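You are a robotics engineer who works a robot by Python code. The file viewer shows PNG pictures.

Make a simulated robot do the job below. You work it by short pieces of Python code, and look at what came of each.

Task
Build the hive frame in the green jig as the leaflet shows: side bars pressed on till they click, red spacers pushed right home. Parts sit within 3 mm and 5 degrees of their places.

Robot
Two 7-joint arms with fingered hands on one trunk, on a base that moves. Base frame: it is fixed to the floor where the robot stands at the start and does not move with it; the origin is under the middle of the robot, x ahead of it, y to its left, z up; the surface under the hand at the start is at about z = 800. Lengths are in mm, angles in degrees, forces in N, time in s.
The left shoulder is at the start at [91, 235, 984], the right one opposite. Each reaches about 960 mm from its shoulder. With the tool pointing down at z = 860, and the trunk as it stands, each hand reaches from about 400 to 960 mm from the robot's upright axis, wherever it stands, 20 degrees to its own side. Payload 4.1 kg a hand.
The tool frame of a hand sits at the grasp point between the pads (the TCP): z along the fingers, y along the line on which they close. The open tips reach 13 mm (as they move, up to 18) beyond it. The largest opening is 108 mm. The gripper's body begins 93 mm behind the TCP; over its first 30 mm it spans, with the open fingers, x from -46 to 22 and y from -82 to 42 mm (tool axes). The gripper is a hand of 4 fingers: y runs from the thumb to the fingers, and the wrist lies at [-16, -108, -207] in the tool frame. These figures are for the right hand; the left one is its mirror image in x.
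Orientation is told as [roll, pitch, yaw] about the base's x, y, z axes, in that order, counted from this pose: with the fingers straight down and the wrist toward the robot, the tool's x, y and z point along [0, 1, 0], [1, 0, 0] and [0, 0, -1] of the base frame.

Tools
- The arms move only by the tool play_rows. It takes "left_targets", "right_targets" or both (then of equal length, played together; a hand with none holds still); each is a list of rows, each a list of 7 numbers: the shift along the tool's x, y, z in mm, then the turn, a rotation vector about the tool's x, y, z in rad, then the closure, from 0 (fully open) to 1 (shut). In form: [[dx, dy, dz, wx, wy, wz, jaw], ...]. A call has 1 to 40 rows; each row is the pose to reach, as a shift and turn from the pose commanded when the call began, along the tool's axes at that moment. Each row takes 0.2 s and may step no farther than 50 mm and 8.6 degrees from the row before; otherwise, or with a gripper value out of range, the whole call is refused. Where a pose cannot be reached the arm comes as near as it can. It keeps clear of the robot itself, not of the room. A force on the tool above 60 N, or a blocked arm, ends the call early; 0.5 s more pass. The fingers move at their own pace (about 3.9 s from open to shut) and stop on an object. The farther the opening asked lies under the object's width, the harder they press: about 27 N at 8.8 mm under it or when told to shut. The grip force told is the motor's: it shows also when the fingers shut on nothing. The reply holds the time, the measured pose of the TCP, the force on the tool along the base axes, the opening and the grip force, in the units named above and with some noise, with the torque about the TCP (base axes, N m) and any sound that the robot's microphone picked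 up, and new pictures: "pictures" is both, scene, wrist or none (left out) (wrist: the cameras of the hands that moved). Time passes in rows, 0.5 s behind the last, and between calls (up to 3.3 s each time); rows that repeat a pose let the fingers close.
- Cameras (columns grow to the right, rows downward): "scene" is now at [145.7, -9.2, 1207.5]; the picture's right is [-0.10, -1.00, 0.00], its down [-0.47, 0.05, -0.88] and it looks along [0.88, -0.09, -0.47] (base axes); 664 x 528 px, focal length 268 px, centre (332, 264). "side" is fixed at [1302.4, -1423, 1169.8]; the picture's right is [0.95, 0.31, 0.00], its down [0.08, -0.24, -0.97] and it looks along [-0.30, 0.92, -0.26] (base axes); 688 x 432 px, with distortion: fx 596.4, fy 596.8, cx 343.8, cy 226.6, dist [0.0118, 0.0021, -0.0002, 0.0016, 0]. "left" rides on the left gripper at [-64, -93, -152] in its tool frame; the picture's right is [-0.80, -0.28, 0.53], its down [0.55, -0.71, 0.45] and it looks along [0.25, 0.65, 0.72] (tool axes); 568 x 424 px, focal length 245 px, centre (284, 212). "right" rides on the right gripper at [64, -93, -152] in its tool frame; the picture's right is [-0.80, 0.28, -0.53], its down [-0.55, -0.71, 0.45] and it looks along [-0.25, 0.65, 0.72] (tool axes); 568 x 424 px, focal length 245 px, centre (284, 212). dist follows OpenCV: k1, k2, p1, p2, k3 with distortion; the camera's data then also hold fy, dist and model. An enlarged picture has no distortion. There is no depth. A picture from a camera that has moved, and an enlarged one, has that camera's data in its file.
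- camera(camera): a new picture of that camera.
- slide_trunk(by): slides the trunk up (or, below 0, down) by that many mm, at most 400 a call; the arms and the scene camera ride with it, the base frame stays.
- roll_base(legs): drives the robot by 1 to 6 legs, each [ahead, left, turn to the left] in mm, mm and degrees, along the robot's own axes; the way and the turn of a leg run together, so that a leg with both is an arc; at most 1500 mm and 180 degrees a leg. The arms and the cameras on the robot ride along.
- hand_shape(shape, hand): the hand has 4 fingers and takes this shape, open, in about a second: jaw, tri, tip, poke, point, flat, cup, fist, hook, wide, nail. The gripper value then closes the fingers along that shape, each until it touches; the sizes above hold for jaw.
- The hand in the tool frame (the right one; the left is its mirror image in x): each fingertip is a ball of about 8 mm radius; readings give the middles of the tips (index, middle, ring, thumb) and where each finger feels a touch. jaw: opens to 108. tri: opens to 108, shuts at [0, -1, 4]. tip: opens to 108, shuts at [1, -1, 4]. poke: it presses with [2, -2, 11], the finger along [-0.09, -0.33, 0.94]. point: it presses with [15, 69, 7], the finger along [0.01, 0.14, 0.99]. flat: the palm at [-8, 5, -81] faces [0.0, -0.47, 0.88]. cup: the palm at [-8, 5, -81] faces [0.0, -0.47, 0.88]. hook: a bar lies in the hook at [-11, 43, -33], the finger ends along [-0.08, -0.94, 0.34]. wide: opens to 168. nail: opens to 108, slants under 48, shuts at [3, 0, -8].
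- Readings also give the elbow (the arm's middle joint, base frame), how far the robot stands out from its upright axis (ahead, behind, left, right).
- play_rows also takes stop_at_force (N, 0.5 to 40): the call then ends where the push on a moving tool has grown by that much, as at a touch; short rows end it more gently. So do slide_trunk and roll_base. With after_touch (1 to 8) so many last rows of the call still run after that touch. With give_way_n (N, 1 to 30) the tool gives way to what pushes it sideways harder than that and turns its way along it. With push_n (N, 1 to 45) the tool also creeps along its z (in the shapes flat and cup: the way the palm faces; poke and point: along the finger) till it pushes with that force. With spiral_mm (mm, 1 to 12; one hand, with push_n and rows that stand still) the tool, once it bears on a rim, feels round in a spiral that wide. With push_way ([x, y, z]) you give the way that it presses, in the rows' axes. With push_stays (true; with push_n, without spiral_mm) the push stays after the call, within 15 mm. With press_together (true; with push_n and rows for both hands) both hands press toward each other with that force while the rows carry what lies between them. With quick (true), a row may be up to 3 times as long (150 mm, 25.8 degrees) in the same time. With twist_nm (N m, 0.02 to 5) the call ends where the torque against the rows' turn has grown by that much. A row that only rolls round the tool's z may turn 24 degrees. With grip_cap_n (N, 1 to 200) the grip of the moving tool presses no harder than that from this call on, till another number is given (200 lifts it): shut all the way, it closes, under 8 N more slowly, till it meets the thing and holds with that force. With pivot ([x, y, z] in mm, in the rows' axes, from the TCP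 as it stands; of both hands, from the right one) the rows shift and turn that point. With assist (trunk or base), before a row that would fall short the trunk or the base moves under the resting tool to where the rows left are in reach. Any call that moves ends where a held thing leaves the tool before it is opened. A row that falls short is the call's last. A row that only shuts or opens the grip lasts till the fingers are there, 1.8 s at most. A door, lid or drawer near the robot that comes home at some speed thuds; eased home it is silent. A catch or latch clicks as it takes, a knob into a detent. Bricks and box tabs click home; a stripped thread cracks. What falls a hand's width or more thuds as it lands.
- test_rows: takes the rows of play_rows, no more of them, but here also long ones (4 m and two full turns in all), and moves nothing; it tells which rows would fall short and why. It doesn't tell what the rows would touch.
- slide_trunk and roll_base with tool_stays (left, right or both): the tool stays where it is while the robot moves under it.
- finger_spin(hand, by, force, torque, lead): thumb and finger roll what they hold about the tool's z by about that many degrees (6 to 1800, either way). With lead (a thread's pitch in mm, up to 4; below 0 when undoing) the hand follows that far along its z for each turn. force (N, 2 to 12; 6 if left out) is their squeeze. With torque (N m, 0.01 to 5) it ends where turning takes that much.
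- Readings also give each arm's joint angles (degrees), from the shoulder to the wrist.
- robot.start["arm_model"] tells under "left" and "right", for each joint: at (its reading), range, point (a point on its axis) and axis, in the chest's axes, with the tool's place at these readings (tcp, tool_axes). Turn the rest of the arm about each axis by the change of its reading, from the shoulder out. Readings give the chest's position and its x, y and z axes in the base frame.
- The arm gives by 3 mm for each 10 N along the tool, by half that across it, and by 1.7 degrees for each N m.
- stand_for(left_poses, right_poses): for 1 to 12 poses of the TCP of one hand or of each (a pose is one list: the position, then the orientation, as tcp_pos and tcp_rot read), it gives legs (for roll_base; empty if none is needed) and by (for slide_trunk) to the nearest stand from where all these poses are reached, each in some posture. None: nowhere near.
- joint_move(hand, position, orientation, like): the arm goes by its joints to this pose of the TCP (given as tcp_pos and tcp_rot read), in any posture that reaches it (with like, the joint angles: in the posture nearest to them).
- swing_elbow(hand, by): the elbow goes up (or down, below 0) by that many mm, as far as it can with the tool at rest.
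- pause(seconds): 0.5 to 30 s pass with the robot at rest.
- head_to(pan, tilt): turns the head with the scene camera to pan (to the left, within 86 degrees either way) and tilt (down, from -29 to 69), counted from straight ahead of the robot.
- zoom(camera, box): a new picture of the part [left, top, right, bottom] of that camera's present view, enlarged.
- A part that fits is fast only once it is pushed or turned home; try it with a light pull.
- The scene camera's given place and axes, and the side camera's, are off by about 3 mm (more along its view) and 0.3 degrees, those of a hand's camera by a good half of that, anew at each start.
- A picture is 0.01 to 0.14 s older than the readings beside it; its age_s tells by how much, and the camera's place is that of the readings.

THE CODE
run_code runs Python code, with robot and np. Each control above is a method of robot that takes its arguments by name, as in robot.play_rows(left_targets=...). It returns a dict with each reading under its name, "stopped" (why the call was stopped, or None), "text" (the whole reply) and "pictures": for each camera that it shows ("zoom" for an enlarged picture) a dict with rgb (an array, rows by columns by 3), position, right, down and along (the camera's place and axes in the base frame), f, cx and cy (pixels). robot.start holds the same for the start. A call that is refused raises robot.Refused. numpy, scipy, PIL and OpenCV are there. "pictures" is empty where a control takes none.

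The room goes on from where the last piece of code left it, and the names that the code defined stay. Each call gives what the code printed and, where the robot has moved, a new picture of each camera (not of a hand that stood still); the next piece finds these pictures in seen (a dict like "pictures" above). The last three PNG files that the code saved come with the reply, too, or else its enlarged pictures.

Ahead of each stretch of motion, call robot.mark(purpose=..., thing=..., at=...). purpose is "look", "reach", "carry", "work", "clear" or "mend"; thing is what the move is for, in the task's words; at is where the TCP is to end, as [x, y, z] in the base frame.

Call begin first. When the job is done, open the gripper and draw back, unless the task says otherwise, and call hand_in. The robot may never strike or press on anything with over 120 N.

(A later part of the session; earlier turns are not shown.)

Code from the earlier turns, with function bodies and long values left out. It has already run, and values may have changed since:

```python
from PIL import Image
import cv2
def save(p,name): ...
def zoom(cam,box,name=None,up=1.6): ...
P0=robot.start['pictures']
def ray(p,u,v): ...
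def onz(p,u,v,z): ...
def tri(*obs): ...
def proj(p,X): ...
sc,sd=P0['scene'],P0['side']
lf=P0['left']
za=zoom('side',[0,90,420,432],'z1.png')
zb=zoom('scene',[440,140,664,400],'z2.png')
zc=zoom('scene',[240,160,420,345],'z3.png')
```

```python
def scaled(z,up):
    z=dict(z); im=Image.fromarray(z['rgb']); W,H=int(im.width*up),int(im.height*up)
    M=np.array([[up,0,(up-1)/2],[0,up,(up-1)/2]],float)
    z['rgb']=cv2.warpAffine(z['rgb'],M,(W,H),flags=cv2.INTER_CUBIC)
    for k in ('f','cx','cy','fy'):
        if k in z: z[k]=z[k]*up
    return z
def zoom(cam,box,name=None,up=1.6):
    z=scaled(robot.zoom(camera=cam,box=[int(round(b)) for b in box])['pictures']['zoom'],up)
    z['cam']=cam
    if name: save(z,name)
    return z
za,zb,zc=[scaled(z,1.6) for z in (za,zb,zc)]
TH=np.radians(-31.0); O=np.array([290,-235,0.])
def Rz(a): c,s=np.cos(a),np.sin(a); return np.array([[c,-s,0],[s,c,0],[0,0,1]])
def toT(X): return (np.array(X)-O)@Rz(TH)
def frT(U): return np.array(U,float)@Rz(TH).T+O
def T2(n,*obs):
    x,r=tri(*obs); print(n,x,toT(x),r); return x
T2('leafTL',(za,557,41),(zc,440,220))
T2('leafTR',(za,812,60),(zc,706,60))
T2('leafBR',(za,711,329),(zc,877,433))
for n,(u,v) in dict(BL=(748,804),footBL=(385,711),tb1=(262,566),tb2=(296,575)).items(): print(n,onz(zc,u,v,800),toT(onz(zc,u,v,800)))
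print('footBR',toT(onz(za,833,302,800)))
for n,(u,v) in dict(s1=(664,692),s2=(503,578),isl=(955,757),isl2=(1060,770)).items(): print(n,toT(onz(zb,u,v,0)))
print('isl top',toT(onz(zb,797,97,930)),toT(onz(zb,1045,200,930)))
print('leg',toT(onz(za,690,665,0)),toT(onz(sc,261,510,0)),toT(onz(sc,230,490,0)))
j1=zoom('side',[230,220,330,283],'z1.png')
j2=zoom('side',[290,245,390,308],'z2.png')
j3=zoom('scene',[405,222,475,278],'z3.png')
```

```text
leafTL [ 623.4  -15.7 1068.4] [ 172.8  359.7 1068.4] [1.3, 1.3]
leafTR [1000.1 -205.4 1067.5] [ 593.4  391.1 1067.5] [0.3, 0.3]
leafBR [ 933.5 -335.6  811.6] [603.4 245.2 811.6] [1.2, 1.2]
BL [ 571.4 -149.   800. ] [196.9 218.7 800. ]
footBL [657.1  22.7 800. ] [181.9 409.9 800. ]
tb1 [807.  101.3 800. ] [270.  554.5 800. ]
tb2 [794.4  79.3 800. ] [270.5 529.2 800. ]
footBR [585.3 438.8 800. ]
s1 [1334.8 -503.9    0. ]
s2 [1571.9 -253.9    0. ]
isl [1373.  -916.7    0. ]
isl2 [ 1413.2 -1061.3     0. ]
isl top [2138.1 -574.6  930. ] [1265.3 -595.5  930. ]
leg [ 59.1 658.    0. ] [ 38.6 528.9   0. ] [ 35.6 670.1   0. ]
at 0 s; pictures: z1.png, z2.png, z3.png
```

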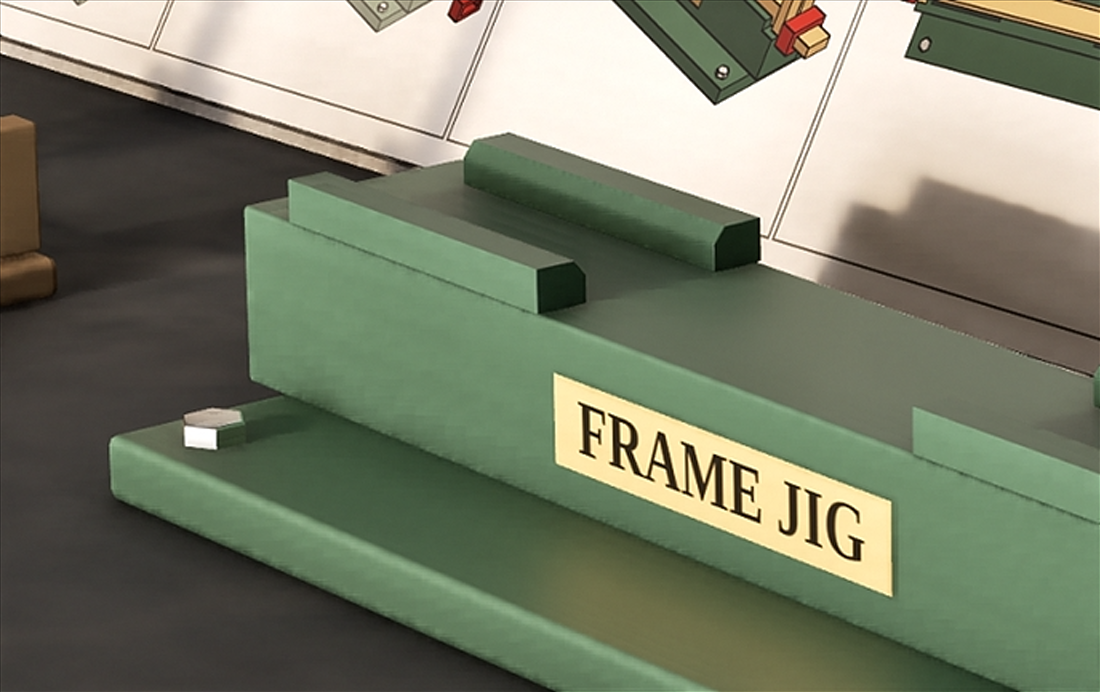

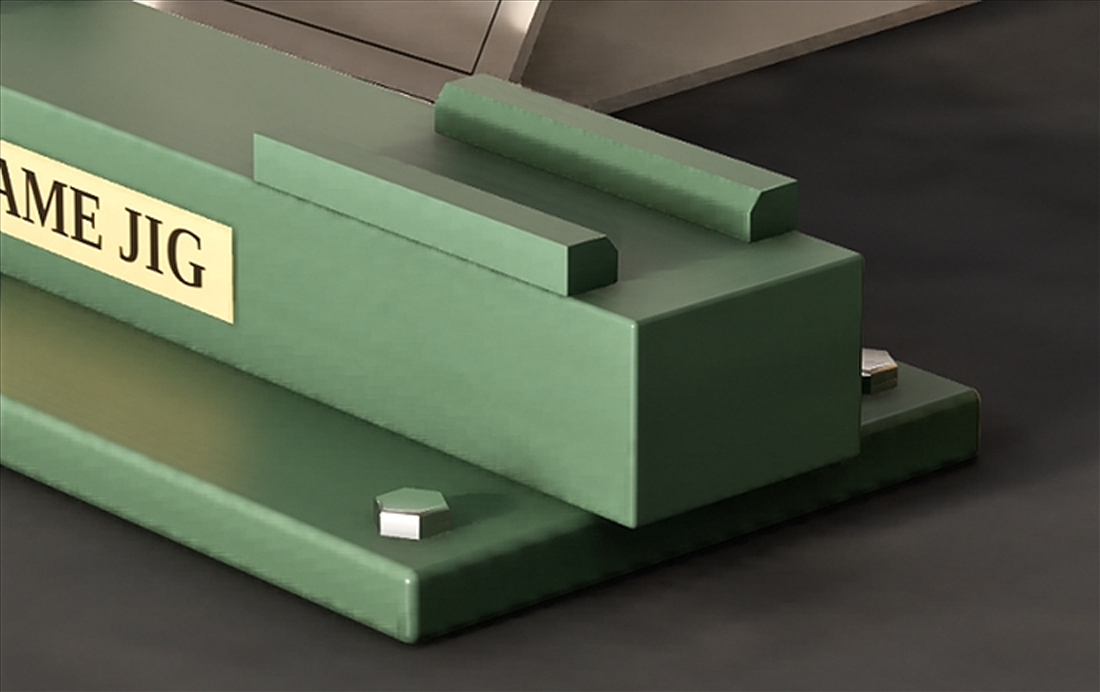

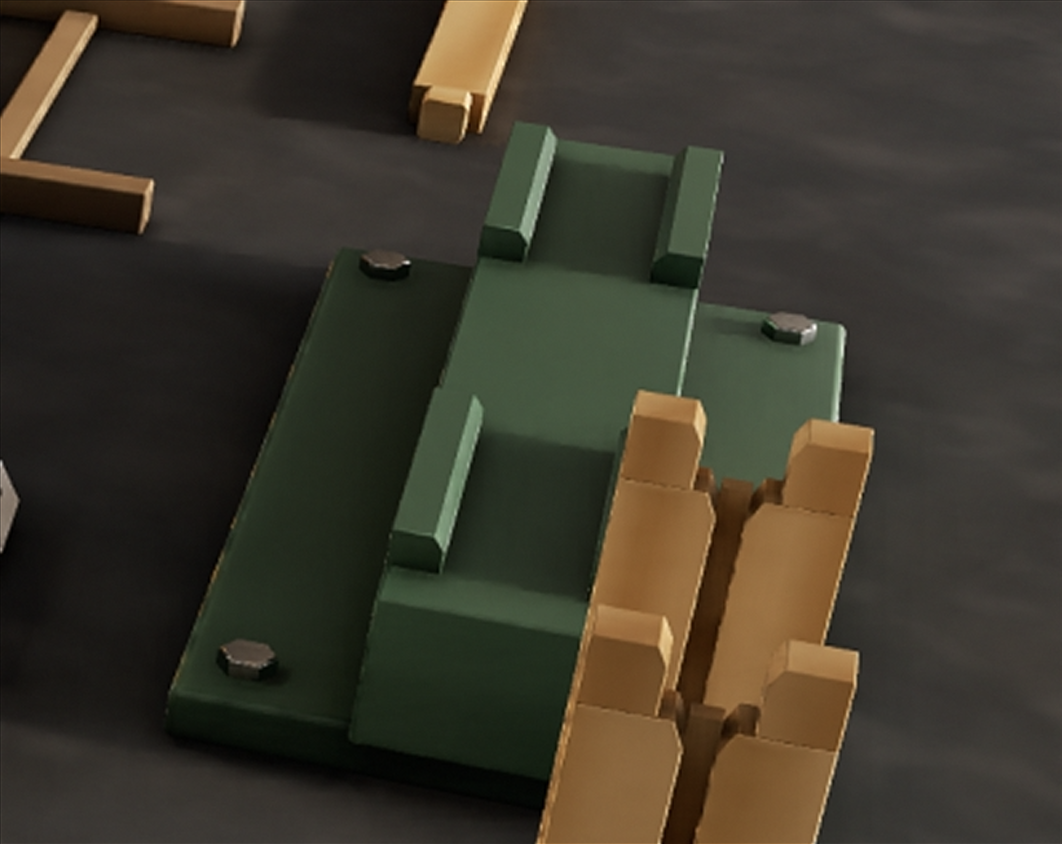

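```python
from scipy.optimize import least_squares
from scipy.spatial.transform import Rotation as Rot
def adj(p,d):
    q=dict(p); R=Rot.from_rotvec(np.radians(d[3:6])).as_matrix()
    q['position']=np.array(p['position'])+d[:3]
    for k in ('right','down','along'): q[k]=R@np.array(p[k])
    return q
def fit(init,obs,fixed={},camfree={},prior={},show=True):
    # obs: list of (pic, [(u,v,'expr')]); pose x,y,z,th (,rx,ry)
    names=list(init); cams=list(camfree)
    def unpack(x):
        d=dict(fixed); d.update(zip(names,x[:len(names)])); return d,{c:x[len(names)+6*i:len(names)+6*i+6] for i,c in enumerate(cams)}
    def res(x,raw=False):
        d,cd=unpack(x); R=Rot.from_euler('xyz',[d.get('rx',0),d.get('ry',0),d['th']],degrees=True).as_matrix(); t=np.array([d['x'],d['y'],d['z']]); r=[]
        for p,pts in obs:
            q=adj(p,cd[p['cam']]) if p['cam'] in cd else p
            X=np.array([eval(e,{},d) for _,_,e in pts],float)@R.T+t
            r.append((proj(q,X)-np.array([(u,v) for u,v,_ in pts])).ravel()/1.5)
        if raw: return r
        for c in cams: r.append(cd[c]/np.repeat(camfree[c],3))
        for k,(m,s) in prior.items(): r.append([(d[k]-m)/s])
        return np.concatenate(r)
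    s=least_squares(res,np.r_[[init[n] for n in names],np.zeros(6*len(cams))],loss='soft_l1')
    d,cd=unpack(s.x)
    if show:
        try: sd_=np.sqrt(np.diag(np.linalg.inv(s.jac.T@s.jac)))
        except Exception: sd_=np.zeros(len(s.x))
        print(', '.join(f'{n}={d[n]:.2f}({e:.2f})' for n,e in zip(names,sd_)))
        for c in cams: print(c,np.round(cd[c],2).tolist())
        for r in res(s.x,True): print('  res px',np.round(np.linalg.norm(r.reshape(-1,2),axis=1)*1.5,1))
    return d,cd
jobs=[(j1,[(245,208,'-La,-Wb,hb'),(250,380,'-La,-Wb,hp'),(288,180,'-r1,-Wb,hr'),(289,224,'-r1,-Wb,hb'),(537,267,'-r0,-Wb,hr'),(538,314,'-r0,-Wb,hb'),(586,302,'-r0,-wi,hb'),(716,271,'-r0,wi,hb'),(760,261,'-r0,Wb,hb'),(760,217,'-r0,Wb,hr'),(464,184,'-r1,wi,hb'),(508,132,'-r1,Wb,hr'),(111,499,'-Lp,-Wp,0'),(109,437,'-Lp,-Wp,hp')]),
(j2,[(254,134,'r0,-Wb,hr'),(254,182,'r0,-Wb,hb'),(568,246,'r1,-Wb,hr'),(568,296,'r1,-Wb,hb'),(618,282,'r1,-wi,hb'),(750,242,'r1,wi,hb'),(796,230,'r1,Wb,hb'),(797,180,'r1,Wb,hr'),(435,133,'r0,wi,hb'),(636,322,'La,-Wb,hb'),(634,529,'La,-Wb,hp'),(863,254,'La,Wb,hb'),(859,455,'La,Wb,hp'),(413,573,'Lp,-Wp,hp'),(414,646,'Lp,-Wp,0'),(982,391,'Lp,Wp,hp'),(979,459,'Lp,Wp,0')]),
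(j3,[(515,123,'r1,Wb,hr'),(482,226,'r0,Wb,hr'),(478,255,'r0,Wb,hb'),(523,261,'r0,wi,hb'),(724,151,'r1,-Wb,hr'),(701,258,'r0,-Wb,hr'),(697,287,'r0,-Wb,hb'),(651,280,'r0,-wi,hb'),(392,530,'-r1,Wb,hr'),(388,564,'-r1,Wb,hb'),(440,572,'-r1,wi,hb'),(436,388,'-r0,Wb,hr'),(378,596,'-La,Wb,hb'),(349,741,'-La,Wb,hp'),(170,692,'-Lp,Wp,hp'),(340,248,'Lp,Wp,hp'),(846,324,'Lp,-Wp,hp')])]
JI=dict(x=917,y=-456,z=800,th=-30,hp=12,hb=48,hr=56,La=135,Wb=26,Lp=128,Wp=60,r0=45,r1=118,wi=15)
JIG,cd=fit(JI,jobs,camfree={'scene':(3,.3),'side':(3,.3)})
t1=zoom('left',[322,105,382,160],'z1.png')
t2=zoom('left',[330,15,390,65],'z2.png')
t3=zoom('scene',[262,232,335,292],'z3.png')
```

```text
x=921.99(2.91), y=-452.28(2.62), z=801.22(3.48), th=-30.20(0.15), hp=11.74(0.25), hb=45.02(0.24), hr=52.87(0.26), La=139.07(0.53), Wb=23.75(0.11), Lp=130.11(0.49), Wp=59.41(0.22), r0=50.31(0.23), r1=124.34(0.48), wi=13.79(0.13)
scene [-0.42, -0.3, -2.0, 0.12, -0.24, 0.0]
side [0.42, 0.3, 2.0, -0.02, -0.27, -0.2]
  res px [3.  2.7 1.  2.2 2.9 0.4 1.1 2.1 0.5 1.4 0.2 0.8 0.6 2.2]
  res px [1.6 2.5 0.6 0.2 0.8 0.7 1.2 0.8 1.1 2.  2.2 1.9 1.8 0.3 1.5 2.2 0.9]
  res px [0.9 2.2 1.5 2.3 1.8 3.5 2.3 2.3 1.8 1.6 1.8 0.8 1.1 3.5 3.4 1.2 1.2]
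at 0 s; pictures: z1.png, z2.png, z3.png
```

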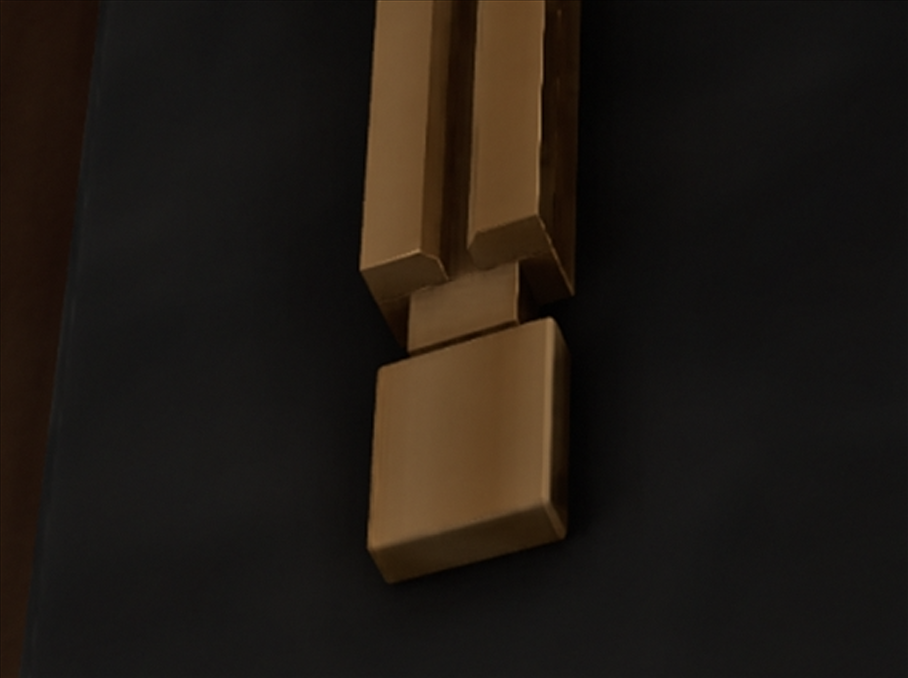

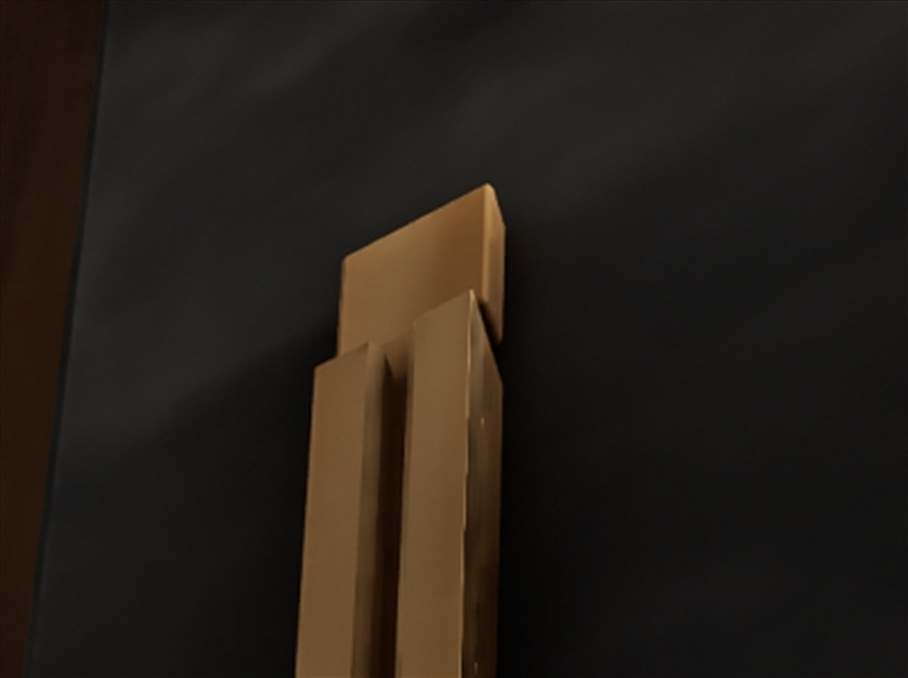

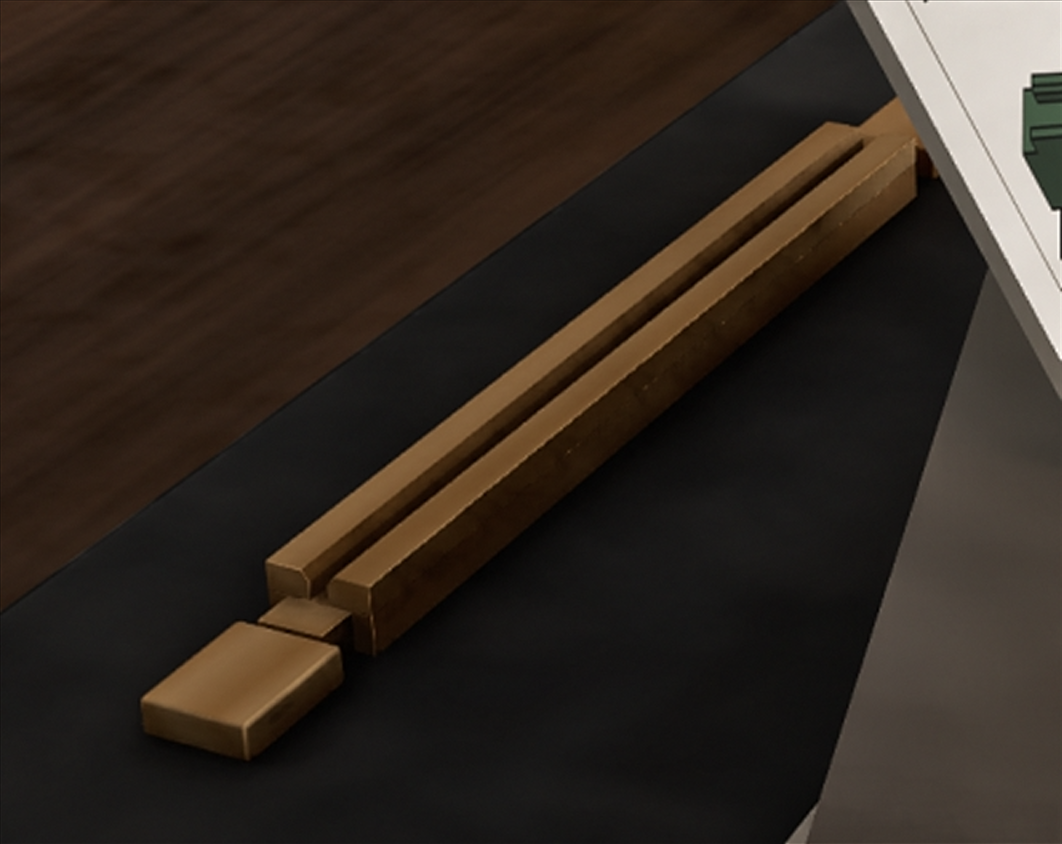

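```python
t4=zoom('side',[360,195,460,258],'z1.png')
s1=zoom('side',[165,168,255,258],'z2.png')
s2=zoom('scene',[415,243,475,332],'z3.png')
```

```text
at 0 s; pictures: z1.png, z2.png, z3.png
```

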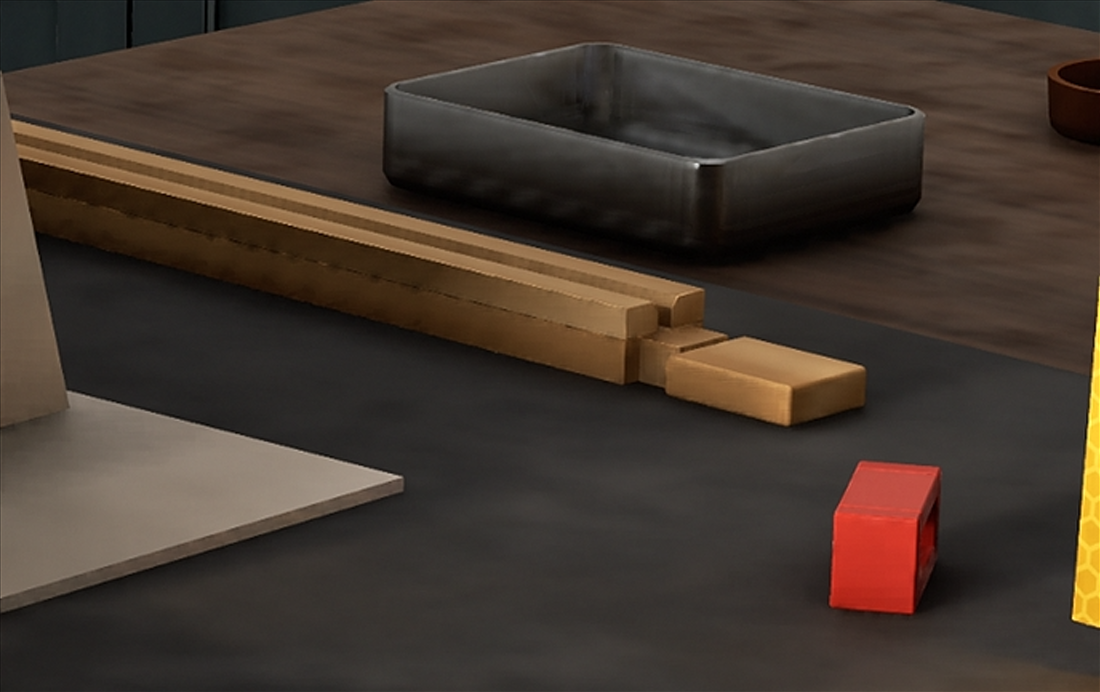

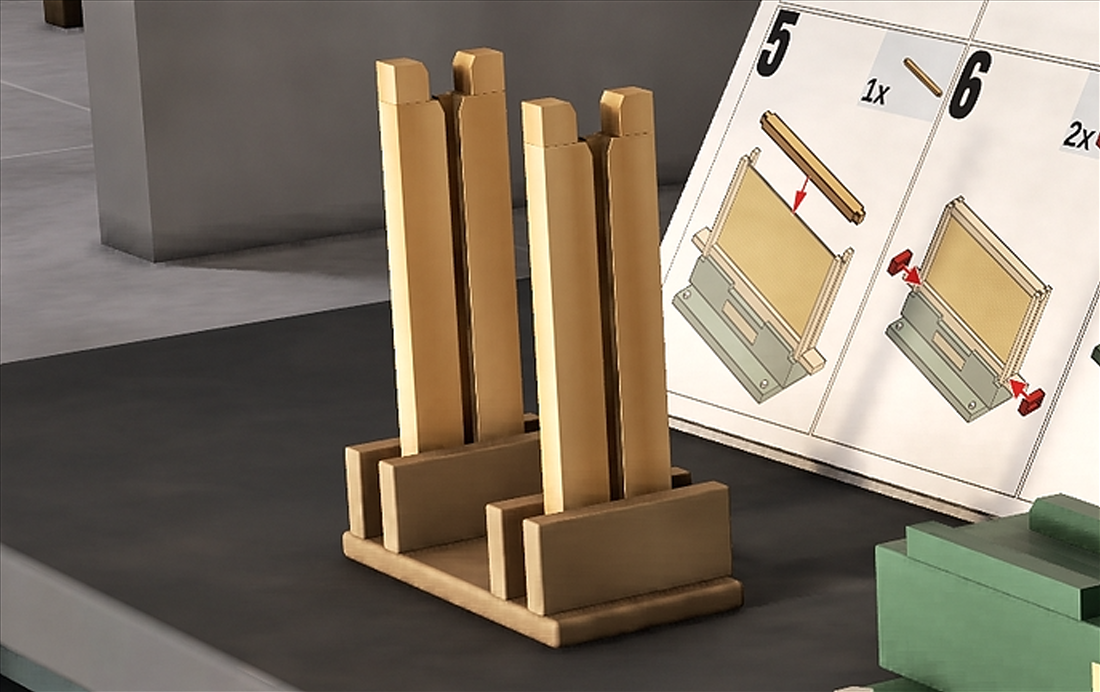

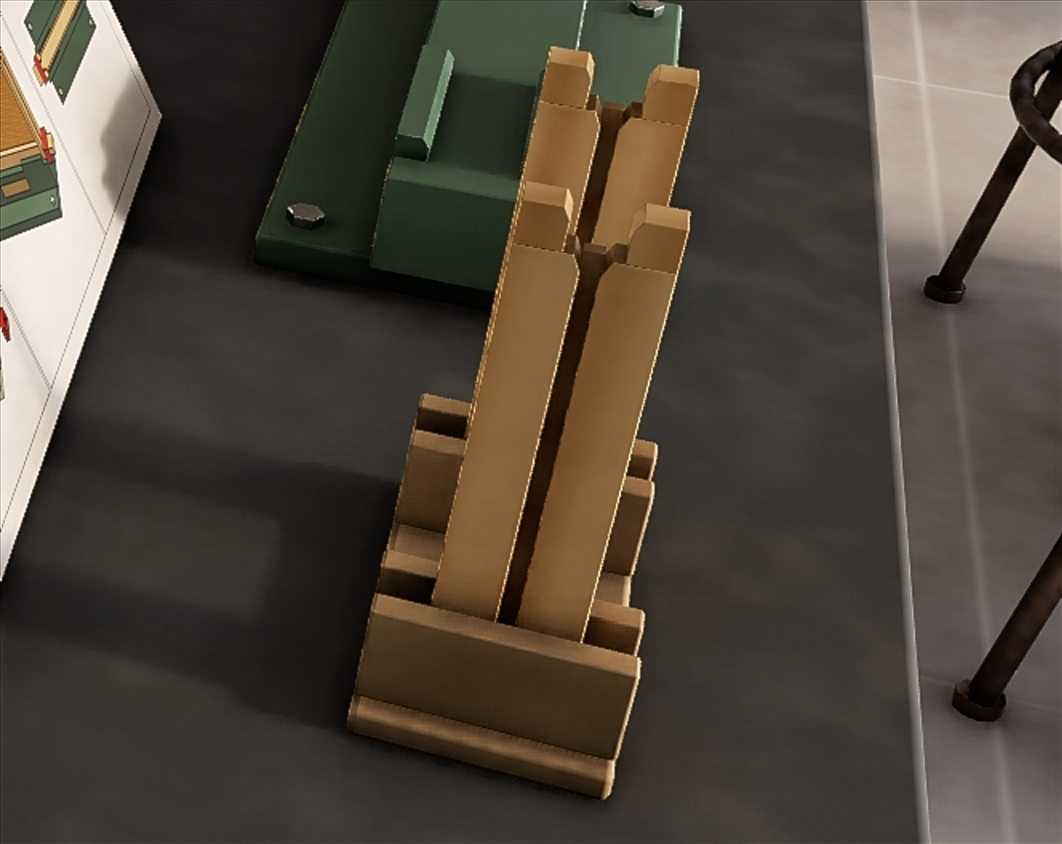

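```python
tobs=[(t1,[(360,270,'-Lb,Wt,Ht'),(539,215,'-Lb,-Wt,Ht'),(574,294,'-Lb,-Wt,0'),(411,293,'-Lb,Wn,hl'),(517,262,'-Lb,-Wn,hl'),(408,352,'-Ln,Wn,hl'),(519,321,'-Ln,-Wn,hl'),(378,367,'-Ln,Wl,hl'),(552,317,'-Ln,-Wl,hl'),(367,550,'-Ll,Wl,hl'),(547,503,'-Ll,-Wl,hl'),(386,584,'-Ll,Wl,l0'),(567,539,'-Ll,-Wl,l0')]),
(t2,[(314,367,'Lb,Wt,Ht'),(472,289,'Lb,-Wt,Ht'),(503,381,'Lb,-Wt,0'),(342,258,'Ll,Wl,hl'),(489,181,'Ll,-Wl,hl'),(506,226,'Ll,-Wl,l0')]),
(t3,[(266,561,'-Lb,Wt,Ht'),(369,586,'-Lb,-Wt,Ht'),(375,656,'-Lb,-Wt,0'),(140,700,'-Ll,Wl,hl'),(244,727,'-Ll,-Wl,hl'),(247,761,'-Ll,-Wl,l0'),(143,733,'-Ll,Wl,l0'),(340,646,'-Ln,-Wl,hl'),(828,121,'Lb,Wt,Ht'),(914,139,'Lb,-Wt,Ht'),(916,194,'Lb,-Wt,0')]),
(t4,[(626,307,'Lb,-Wt,Ht'),(624,385,'Lb,-Wt,0'),(705,288,'Lb,Wt,Ht'),(790,388,'Ll,-Wl,hl'),(788,427,'Ll,-Wl,l0'),(866,366,'Ll,Wl,hl'),(864,405,'Ll,Wl,l0'),(667,357,'Ln,-Wl,hl'),(666,393,'Ln,-Wl,l0')])]
TB,cd=fit(dict(x=950,y=0,z=800,th=-30,Lb=130,Wt=13,Ht=18,hl=10,l0=0,Ln=140,Ll=170,Wl=13,Wn=8),tobs,camfree={'scene':(3,.3),'side':(3,.3),'left':(2,.25)})
sA=[(s1,[(375,61,'-t,-w,0'),(393,65,'t,-w,0'),(503,52,'t,w,0'),(485,47,'-t,w,0'),(396,104,'t,-w,-n'),(379,99,'-t,-w,-n'),(505,90,'t,w,-n'),(430,99,'t,-g,-n'),(471,94,'t,g,-n')]),
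(s2,[(525,192,'-t,w,0'),(528,181,'t,w,0'),(691,211,'t,-w,0'),(689,223,'-t,-w,0'),(512,244,'-t,w,-n'),(676,275,'-t,-w,-n'),(562,253,'-t,g,-n'),(626,265,'-t,-g,-n')])]
SB1,cd=fit(dict(x=640,y=-330,z=930,th=-30,t=5,w=17,n=12,g=6),sA,camfree={'scene':(3,.3),'side':(3,.3)})
sB=[(s1,[(521,102,'-t,-w,0'),(541,106,'t,-w,0'),(653,91,'t,w,0'),(634,86,'-t,w,0'),(544,147,'t,-w,-n'),(524,142,'-t,-w,-n'),(655,131,'t,w,-n'),(578,142,'t,-g,-n'),(620,136,'t,g,-n')]),
(s2,[(549,56,'-t,w,0'),(551,46,'t,w,0'),(700,70,'t,-w,0'),(698,80,'-t,-w,0'),(538,102,'-t,w,-n'),(688,126,'-t,-w,-n'),(585,109,'-t,g,-n'),(641,118,'-t,-g,-n')])]
SB2,cd=fit(dict(x=680,y=-350,z=930,th=-30,t=5,w=17,n=12,g=6),sB,camfree={'scene':(3,.3),'side':(3,.3)})
f1=zoom('side',[450,188,600,292],'z1.png')
b1=zoom('side',[415,285,515,348],'z2.png')
b2=zoom('side',[525,340,625,403],'z3.png')
```

```text
x=946.23(3.07), y=1.07(2.63), z=804.44(3.23), th=-30.27(0.20), Lb=128.55(0.74), Wt=12.87(0.11), Ht=16.37(0.27), hl=8.28(0.25), l0=0.18(0.27), Ln=140.01(0.81), Ll=173.94(0.88), Wl=12.58(0.10), Wn=7.95(0.15)
scene [1.39, -1.3, 1.47, 0.08, 0.02, -0.02]
side [0.32, 0.11, 1.07, 0.08, -0.1, -0.06]
left [-0.75, 0.5, -1.2, -0.07, 0.06, -0.09]
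  res px [0.7 2.6 0.7 5.1 4.5 5.2 3.  0.6 2.9 0.9 2.1 1.5 1.6]
  res px [1.2 1.  3.1 1.5 1.3 2.3]
  res px [1.3 0.8 1.1 1.6 0.2 1.  0.4 0.3 1.2 1.7 1.2]
  res px [2.9 1.3 2.2 0.4 2.  1.4 1.5 0.8 1. ]
x=609.23(5.46), y=-307.28(4.69), z=947.31(4.26), th=-31.18(0.97), t=4.88(0.31), w=16.74(0.17), n=11.17(0.28), g=6.46(0.20)
scene [-0.36, -0.3, 0.14, -0.06, -0.05, -0.04]
side [0.36, 0.3, -0.14, 0.0, -0.03, -0.11]
  res px [1.9 0.4 1.3 0.5 0.5 0.6 0.6 1.1 0.6]
  res px [6.4 1.4 0.6 6.8 1.8 1.  0.9 0.1]
x=679.12(5.75), y=-347.78(4.91), z=946.83(4.27), th=-30.14(1.00), t=4.81(0.29), w=16.97(0.17), n=11.14(0.25), g=6.37(0.20)
scene [-0.39, -0.32, 0.13, -0.03, -0.05, -0.05]
side [0.39, 0.32, -0.13, -0.0, -0.02, -0.12]
  res px [1.6 0.4 0.6 0.2 1.1 0.7 0.4 0.4 0.3]
  res px [3.9 1.  1.  4.5 1.5 0.2 0.4 0.1]
at 0 s; pictures: z1.png, z2.png, z3.png
```

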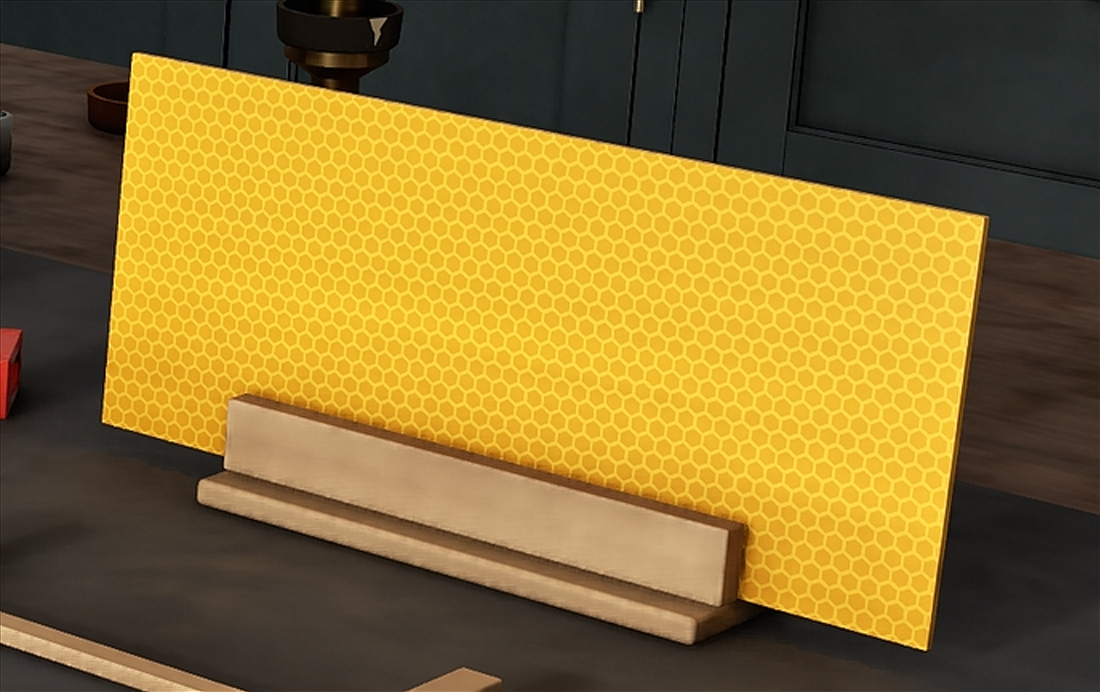

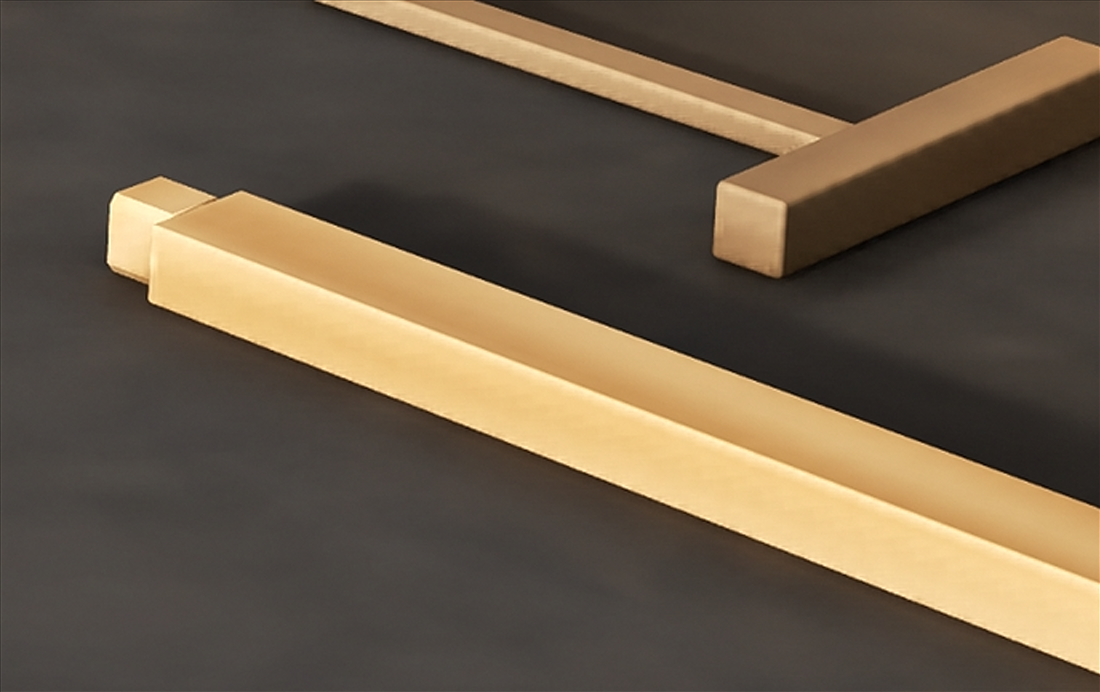

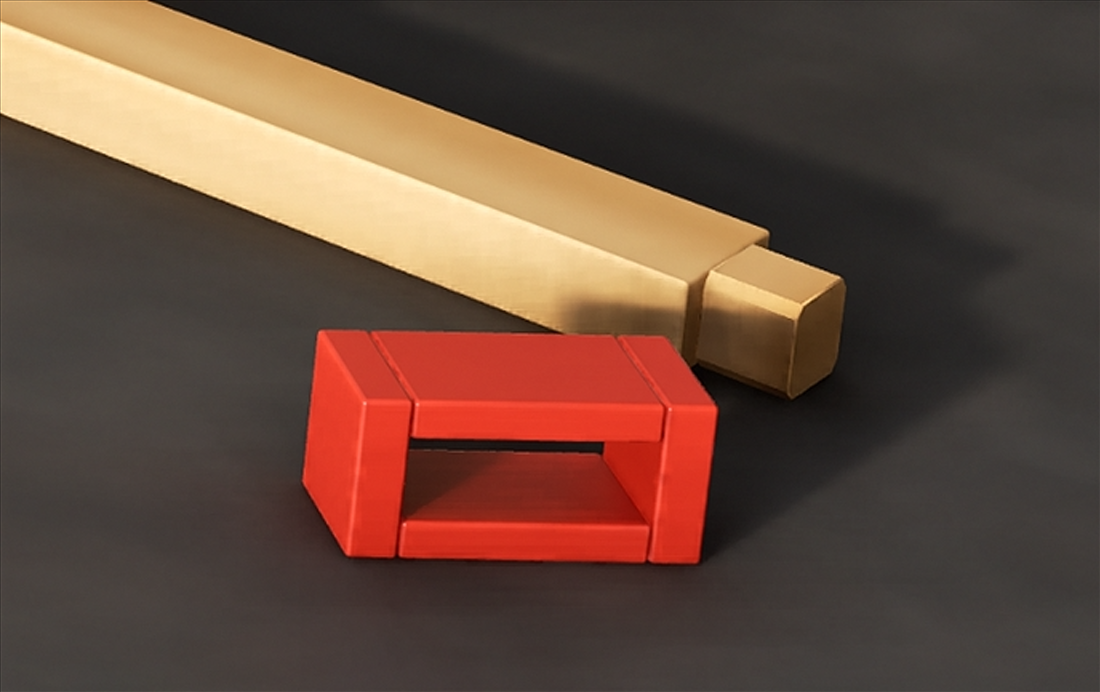

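```python
def fitN(objs,glob={},camfree={},prior={},show=True,gfix={}):
    # objs: name -> (init, obs, fixed) ; fixed values may be strings in terms of globals
    names=[(o,k) for o in objs for k in objs[o][0]]+[('',k) for k in glob]; cams=list(camfree)
    def unpack(x):
        g=dict(gfix); g.update({k:v for (o,k),v in zip(names,x) if o==''}); D={}
        for o in objs:
            d=dict(g); d.update({k:v for (oo,k),v in zip(names,x) if oo==o})
            for k,v in objs[o][2].items(): d[k]=eval(v,{},d) if isinstance(v,str) else v
            D[o]=d
        return D,g,{c:x[len(names)+6*i:len(names)+6*i+6] for i,c in enumerate(cams)}
    def res(x,raw=False):
        D,g,cd=unpack(x); r=[]
        for o in objs:
            d=D[o]; R=Rot.from_euler('xyz',[d.get('rx',0),d.get('ry',0),d['th']],degrees=True).as_matrix(); t=np.array([d['x'],d['y'],d['z']])
            for p,pts in objs[o][1]:
                q=adj(p,cd[p['cam']]) if p['cam'] in cd else p
                X=np.array([eval(e,{},d) for _,_,e in pts],float)@R.T+t
                r.append((proj(q,X)-np.array([(u,v) for u,v,_ in pts])).ravel()/1.5)
        if raw: return r
        for c in cams: r.append(cd[c]/np.repeat(camfree[c],3))
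        for (o,k),(m,s) in prior.items(): r.append([((D[o] if o else g)[k]-m)/s])
        return np.concatenate(r)
    s=least_squares(res,np.r_[[objs[o][0][k] if o else glob[k] for o,k in names],np.zeros(6*len(cams))],loss='soft_l1')
    D,g,cd=unpack(s.x)
    if show:
        e=np.sqrt(np.diag(np.linalg.pinv(s.jac.T@s.jac)))
        for ob in list(objs)+['']: print(ob,', '.join(f'{k}={v:.2f}({ee:.2f})' for (o,k),v,ee in zip(names,s.x,e) if o==ob))
        for c in cams: print(c,np.round(cd[c],2).tolist())
        print('rms px',[round(float(np.sqrt((r**2).mean()*2)*1.5),1) for r in res(s.x,True)])
    return D,g,cd
def strip(d,*ks): return {k:v for k,v in d.items() if k not in ks}
fobs=[(f1,[(133,53,'-L,-t,H'),(984,217,'L,-t,H'),(925,651,'L,-t,0'),(102,422,'-L,-t,0'),(990,216,'L,t,H'),(931,649,'L,t,0')])]
bobs=[(b1,[(154,225,'-Lb,-W,H'),(243,190,'-Lb,W,H'),(149,301,'-Lb,-W,0'),(161,176,'-Lt,w-1,H'),(115,192,'-Lt,-w+1,H')]),(b2,[(688,283,'Lb,-W,H'),(770,230,'Lb,W,H'),(803,305,'Lt,-w+1,H'),(843,276,'Lt,w-1,H')]),(j3,[(413,85,'-Lb,W,H'),(484,94,'-Lb,-W,H'),(480,134,'-Lb,-W,0')])]
p1obs=[(b2,[(318,330,'-t,-W,H'),(364,401,'t,-W,H'),(347,557,'t,-W,0'),(302,482,'-t,-W,0'),(718,406,'t,W,H'),(698,565,'t,W,0'),(666,336,'-t,W,H'),(410,438,'t,-wi,H-k'),(662,443,'t,wi,H-k'),(401,521,'t,-wi,k'),(651,526,'t,wi,k')])]
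p2obs=[(t4,[(834,513,'-t,-W,H'),(919,518,'t,-W,H'),(913,614,'t,-W,0'),(829,607,'-t,-W,0'),(859,461,'-t,W,H'),(941,466,'t,W,H')])]
objs={'jig':(strip(JIG,'z'),jobs,{'z':'zt'}),'top':(strip(TB,'z','l0'),tobs,{'z':'zt','l0':0}),
'sb1':(SB1,sA,{}),'sb2':(SB2,sB,{}),
'sheet':(dict(x=1280,y=-300,th=-30,rx=0,L=132,H=120,t=1),fobs,{'z':'zt+6'}),
'bot':(dict(x=1280,y=-610,th=-30,Lb=128,Lt=140,W=10,H=12,w=6),bobs,{'z':'zt'}),
'sp1':(dict(x=1360,y=-730,th=-70),p1obs,{'z':'zt','t':'st','W':'sW','H':'sH','wi':'swi','k':'sk'}),
'sp2':(dict(x=1124,y=-210,th=0),p2obs,{'z':'zt','t':'st','W':'sW','H':'sH'})}
D0,g0,cd0=fitN(objs,dict(zt=800,st=8,sW=18,sH=17,swi=13,sk=4),{'scene':(3,.3),'side':(3,.3),'left':(2,.25)},prior={('','zt'):(800,3)})
TH=np.radians(D0['jig']['th']); O=np.array([D0['jig']['x'],D0['jig']['y'],0])
for o in D0: print(o,toT([D0[o]['x'],D0[o]['y'],D0[o]['z']]))
print('robot',toT([2,1,0]),'corner',toT([292,-235,800]),toT([1279,-849,800]),toT([607,285,800]),'leaf',toT([623.4,-15.7,1068]),toT([1000,-205,1068]),toT([933,-335,810]),toT([571,-149,800]),'stool',toT([1182,-1358,0]),toT([1515,-1276,0]),toT([1001,-1730,0]))
```

```text
jig x=922.02(1.91), y=-454.19(1.89), th=-30.16(0.12), hp=11.67(0.24), hb=44.89(0.21), hr=52.72(0.23), La=138.82(0.43), Wb=23.76(0.09), Lp=129.89(0.40), Wp=59.41(0.20), r0=50.23(0.20), r1=124.12(0.38), wi=13.79(0.12)
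top x=949.29(1.99), y=0.92(1.92), th=-30.20(0.13), Lb=129.29(0.37), Wt=12.95(0.10), Ht=16.40(0.20), hl=8.25(0.17), Ln=140.78(0.44), Ll=174.79(0.45), Wl=12.65(0.09), Wn=8.00(0.15)
sb1 x=612.37(2.13), y=-308.69(2.02), z=945.71(2.01), th=-30.92(0.88), t=4.91(0.30), w=16.79(0.14), n=11.19(0.28), g=6.49(0.19)
sb2 x=681.84(2.06), y=-348.93(1.98), z=945.61(2.00), th=-29.93(0.87), t=4.79(0.27), w=17.01(0.14), n=11.15(0.25), g=6.38(0.19)
sheet x=1285.76(2.26), y=-301.84(2.49), th=-30.19(0.33), rx=-2.68(0.35), L=132.74(0.54), H=115.67(0.45), t=1.59(0.39)
bot x=1281.99(2.20), y=-611.25(2.29), th=-30.73(0.15), Lb=128.92(0.31), Lt=140.03(0.34), W=9.76(0.15), H=11.69(0.21), w=5.94(0.18)
sp1 x=1366.98(2.33), y=-726.38(2.43), th=-74.15(0.32)
sp2 x=1130.34(2.09), y=-203.71(2.16), th=1.86(0.42)
 zt=801.20(2.04), st=7.89(0.09), sW=18.84(0.09), sH=18.80(0.15), swi=13.39(0.10), sk=4.41(0.12)
scene [0.86, -0.89, 0.07, -0.08, 0.02, 0.01]
side [0.36, -0.07, 3.11, -0.12, -0.25, -0.19]
left [-0.55, 0.42, -2.22, -0.05, 0.1, -0.01]
rms px [1.7, 1.6, 2.4, 3.0, 1.7, 1.3, 1.5, 1.0, 3.4, 0.8, 2.3, 0.4, 1.0, 0.9, 1.7, 0.9, 1.0]
jig [  0.    0.  801.2]
top [-205.1  407.2  801.2]
sb1 [-340.8  -29.8  945.7]
sb2 [-260.6  -29.7  945.6]
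sheet [237.9 314.5 807.2]
bot [390.1  45.1 801.2]
sp1 [521.5 -11.8 801.2]
sp2 [ 54.3 321.2 801.2]
robot [-1024.2   -68.7     0. ] corner [-654.9 -127.   800. ] [ 507. -162.  800.] [-643.8  480.8  800. ] leaf [-478.5  229.1 1068. ] [ -57.8  254.6 1068. ] [-50.4 108.6 810. ] [-456.8   87.5  800. ] stool [ 678.9 -650.8    0. ] [ 925.6 -412.6    0. ] [  709.3 -1063.4     0. ]
at 0 s; pictures: none, as the robot has not moved
```

```python
AM=robot.start['arm_model']; S=dict(robot.start)
R0=np.array([[0,1,0],[1,0,0],[0,0,-1.]]).T
def Rof(rpy): return Rot.from_euler('xyz',rpy,degrees=True).as_matrix()@R0
def rpyof(R): return Rot.from_matrix(R@R0.T).as_euler('xyz',degrees=True)
def RT(yaw,tx=0,ty=0):
    # yaw 0: tool y along jig's +b ; tx,ty turns about tool x,y
    return Rz(TH+np.radians(90+yaw))@R0@Rot.from_euler('xy',[tx,ty],degrees=True).as_matrix()
def fk(h,q):
    m=AM[h]; R=np.eye(3); t=np.zeros(3); pts=[]
    for i in range(7):
        p=np.array(m['point'][i]); Ri=Rot.from_rotvec(np.array(m['axis'][i])*np.radians(q[i]-m['at'][i])).as_matrix()
        pts.append(R@p+t); t=R@(p-Ri@p)+t; R=R@Ri
    return R@np.array(m['tcp'])+t,R@np.array(m['tool_axes']).T,np.array(pts)
def ik(h,p,R,base,q0,dz=0):
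    Rb=Rz(np.radians(base[2])); tb=np.array([base[0],base[1],968.6+dz])+Rb@[6,0,-4]
    pc=Rb.T@(p-tb); Rc=Rb.T@R; rg=np.array(AM[h]['range']); mid=rg.mean(1); hw=(rg[:,1]-rg[:,0])/2
    def res(q):
        a,b,_=fk(h,q); return np.r_[a-pc,Rot.from_matrix(b@Rc.T).as_rotvec()*300,(q-q0)*0.003,((q-mid)/hw)**5*0.5]
    s=least_squares(res,np.clip(q0,rg[:,0]+1,rg[:,1]-1),bounds=(rg[:,0],rg[:,1]))
    pts=fk(h,s.x)[2]@Rb.T+tb
    return s.x,np.linalg.norm(s.fun[:6]),pts
def baseT(a,b,hd): p=frT([a,b,0]); return [p[0],p[1],np.degrees(TH)+hd]
qL=np.array(S['left_joint angles']); qR=np.array(S['right_joint angles'])
pg=frT([-205,407,812])
print(robot.stand_for(left_poses=[[*pg,*rpyof(RT(180))]])['text'])
for st in [(-950,150,0),(-930,100,0),(-950,100,-10),(-950,180,10),(-900,150,10)]:
    q=qL.copy()
    for k in np.linspace(0,1,6):
        b=baseT(*st); p0=np.array([b[0],b[1],0])+Rz(np.radians(b[2]))@[575,201,972]
        q,e,pts=ik('left',p0+(pg-p0)*k,RT((st[2]-90)*(1-k)-180*k),b,q)
    print(st,q,round(e,1),'elbow',toT(pts[3]),'wrist',toT(pts[5]))
```

```text
legs: [[225.0, 150.0, 0.0], [0.0, 0.0, -60.0]]
by: 0.0
(-950, 150, 0) [ 77.6  50.  -54.3  60.8 115.3 -85.7 -62.4] 0.0 elbow [-524.8  578.   985.9] wrist [-188.8  515.2 1018.9]
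(-930, 100, 0) [ 75.2  55.8 -53.8  64.  117.5 -87.  -64.7] 0.0 elbow [-527.4  562.3  987. ] wrist [-188.8  515.2 1018.9]
(-950, 100, -10) [ 67.1  68.9 -48.8  68.7 119.1 -86.5 -64.3] 0.0 elbow [-526.7  566.   986.5] wrist [-188.8  515.2 1018.9]
(-950, 180, 10) [ 86.8  28.2 -55.6  40.7 112.2 -88.5 -68.8] 0.0 elbow [-530.9  538.1  997.2] wrist [-188.8  515.2 1018.9]
(-900, 150, 10) [ 80.4  41.4 -55.7  65.3 114.7 -84.2 -59.4] 0.0 elbow [-520.5  596.7  982.6] wrist [-188.8  515.2 1018.9]
at 0 s; pictures: scene, side
```

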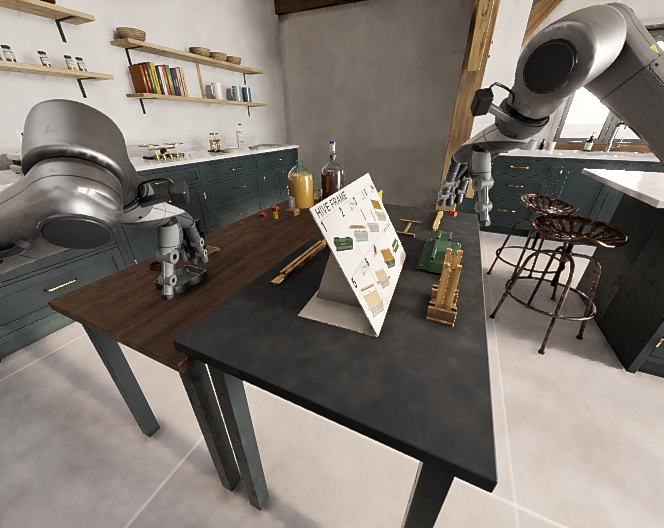

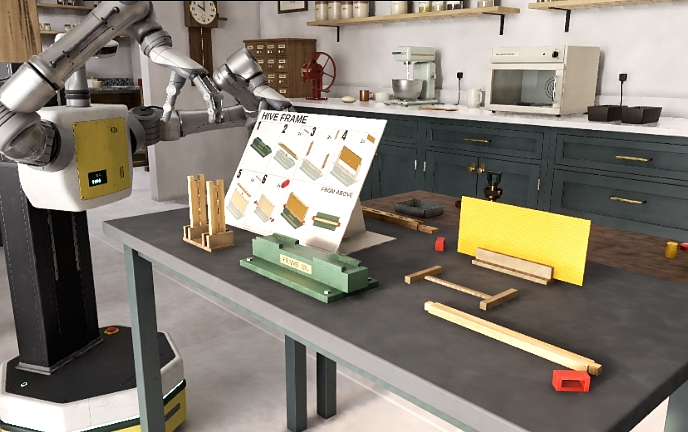

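```python
LOG=[]
def upd(r,show=True,hands=('left','right')):
    global S
    S.update({k:v for k,v in r.items() if k not in('pictures',)}); LOG.append({k:v for k,v in r.items() if k!='pictures'})
    if show:
        print('t',r.get('t'),'stopped:',r['stopped'])
        known=set(robot.start.keys())
        for k in r:
            if k not in known: print('  ',k,':',r[k])
        for h in hands:
            Rr=Rz(TH+np.pi/2).T@Rof(S[h+'_tcp_rot'])@R0.T
            e=Rot.from_matrix(Rz(np.pi/2)@Rr@Rz(-np.pi/2)).as_euler('zxy',degrees=True)
            print('  ',h,'T',toT(S[h+'_tcp_pos']),'yaw,ra,rb',e,'F',np.array(S[h+'_force'])@Rz(TH),'M',np.round(np.array(S[h+'_moment'])@Rz(TH),2).tolist(),'w',S[h+'_grip_width'],'gf',S[h+'_grip_force'])
    return r
def legs_to(*stands):
    x,y,hd=S['robot x, y, heading']; out=[]
    for st in stands:
        b=baseT(*st); d=(Rz(np.radians(hd)).T@[b[0]-x,b[1]-y,0])[:2]; th=np.radians(b[2]-hd)
        if abs(th)>1e-4:
            V=np.array([[np.sin(th),-(1-np.cos(th))],[1-np.cos(th),np.sin(th)]])/th; d=np.linalg.solve(V,d)
        out.append([round(float(d[0]),1),round(float(d[1]),1),round(float(np.degrees(th)),2)]); x,y,hd=b
    return out
def where():
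    x,y,hd=S['robot x, y, heading']; return np.r_[toT([x,y,0])[:2],hd-np.degrees(TH)]
def mark(p,t,at): robot.mark(purpose=p,thing=t,at=[float(v) for v in at])
print('tray',toT(onz(sd,419,214,801)))
L=legs_to((-935,170,2)); print(L)
mark('reach','top bar',pg)
r=upd(robot.roll_base(legs=L)); print(where()); print(r['text'])
```

```text
tray [-185.5  519.   801. ]
[[153.3, 206.7, -28.16]]
t 2.5 stopped: None
   left T [-367.9  389.3  972.7] yaw,ra,rb [-87.9   0.1   0.1] F [-0.1  0.5 -0.5] M [0.0, 0.01, 0.04] w 107.4 gf 0.0
   right T [-320.  -106.2 1064.8] yaw,ra,rb [-87.8   0.1   0. ] F [-0.  -0.1  0. ] M [0.01, -0.01, -0.02] w 108.0 gf 0.0
[-939.2  163.2    1.9]
t: 2.5
left_tcp_pos: [799.5, 67.3, 972.7]
left_tcp_rot: [0.1, 0.1, -28.1]
left_force: [0.2, 0.5, -0.5]
left_moment: [0.01, 0.01, 0.04]
left_grip_width: 107.4
left_grip_force: 0.0
left_shape: jaw
left_fingertips: [[-9.5, 61.0, 3.4], [9.5, 62.3, 3.3], [28.0, 61.6, 0.6], [7.9, -61.6, 2.7]]
left_joint angles: [74.4, 63.5, -36.9, 130.0, 73.5, -104.6, 74.1]
left_elbow: [755.7, 432.6, 1015.9]
right_tcp_pos: [592.0, -385.2, 1064.8]
right_tcp_rot: [0.1, 0.0, -28.0]
right_force: [-0.1, -0.1, 0.0]
right_moment: [0.0, -0.01, -0.02]
right_grip_width: 108.0
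right_grip_force: 0.0
right_shape: jaw
right_fingertips: [[9.1, 60.6, 3.7], [-10.6, 61.5, 3.9], [-28.1, 62.2, -0.1], [-7.2, -60.4, 1.9]]
right_joint angles: [83.9, 71.8, -33.9, 90.9, -101.6, 101.2, -145.9]
right_elbow: [240.5, -455.5, 1081.3]
trunk travel left (down, up): [-475.0, 465.0]
robot x, y, heading: [192.0, 158.8, -28.3]
stands out: [688.0, 289.0, 579.0, 603.0]
chest position: [200.1, 159.0, 968.3]
chest axes: [[0.8823, -0.4706, -0.0038], [0.4706, 0.8823, 0.0004], [0.0032, -0.0022, 1.0]]
head pan, tilt: [-5.5, 27.7]
at 2 s; pictures: scene, right, left, side
```

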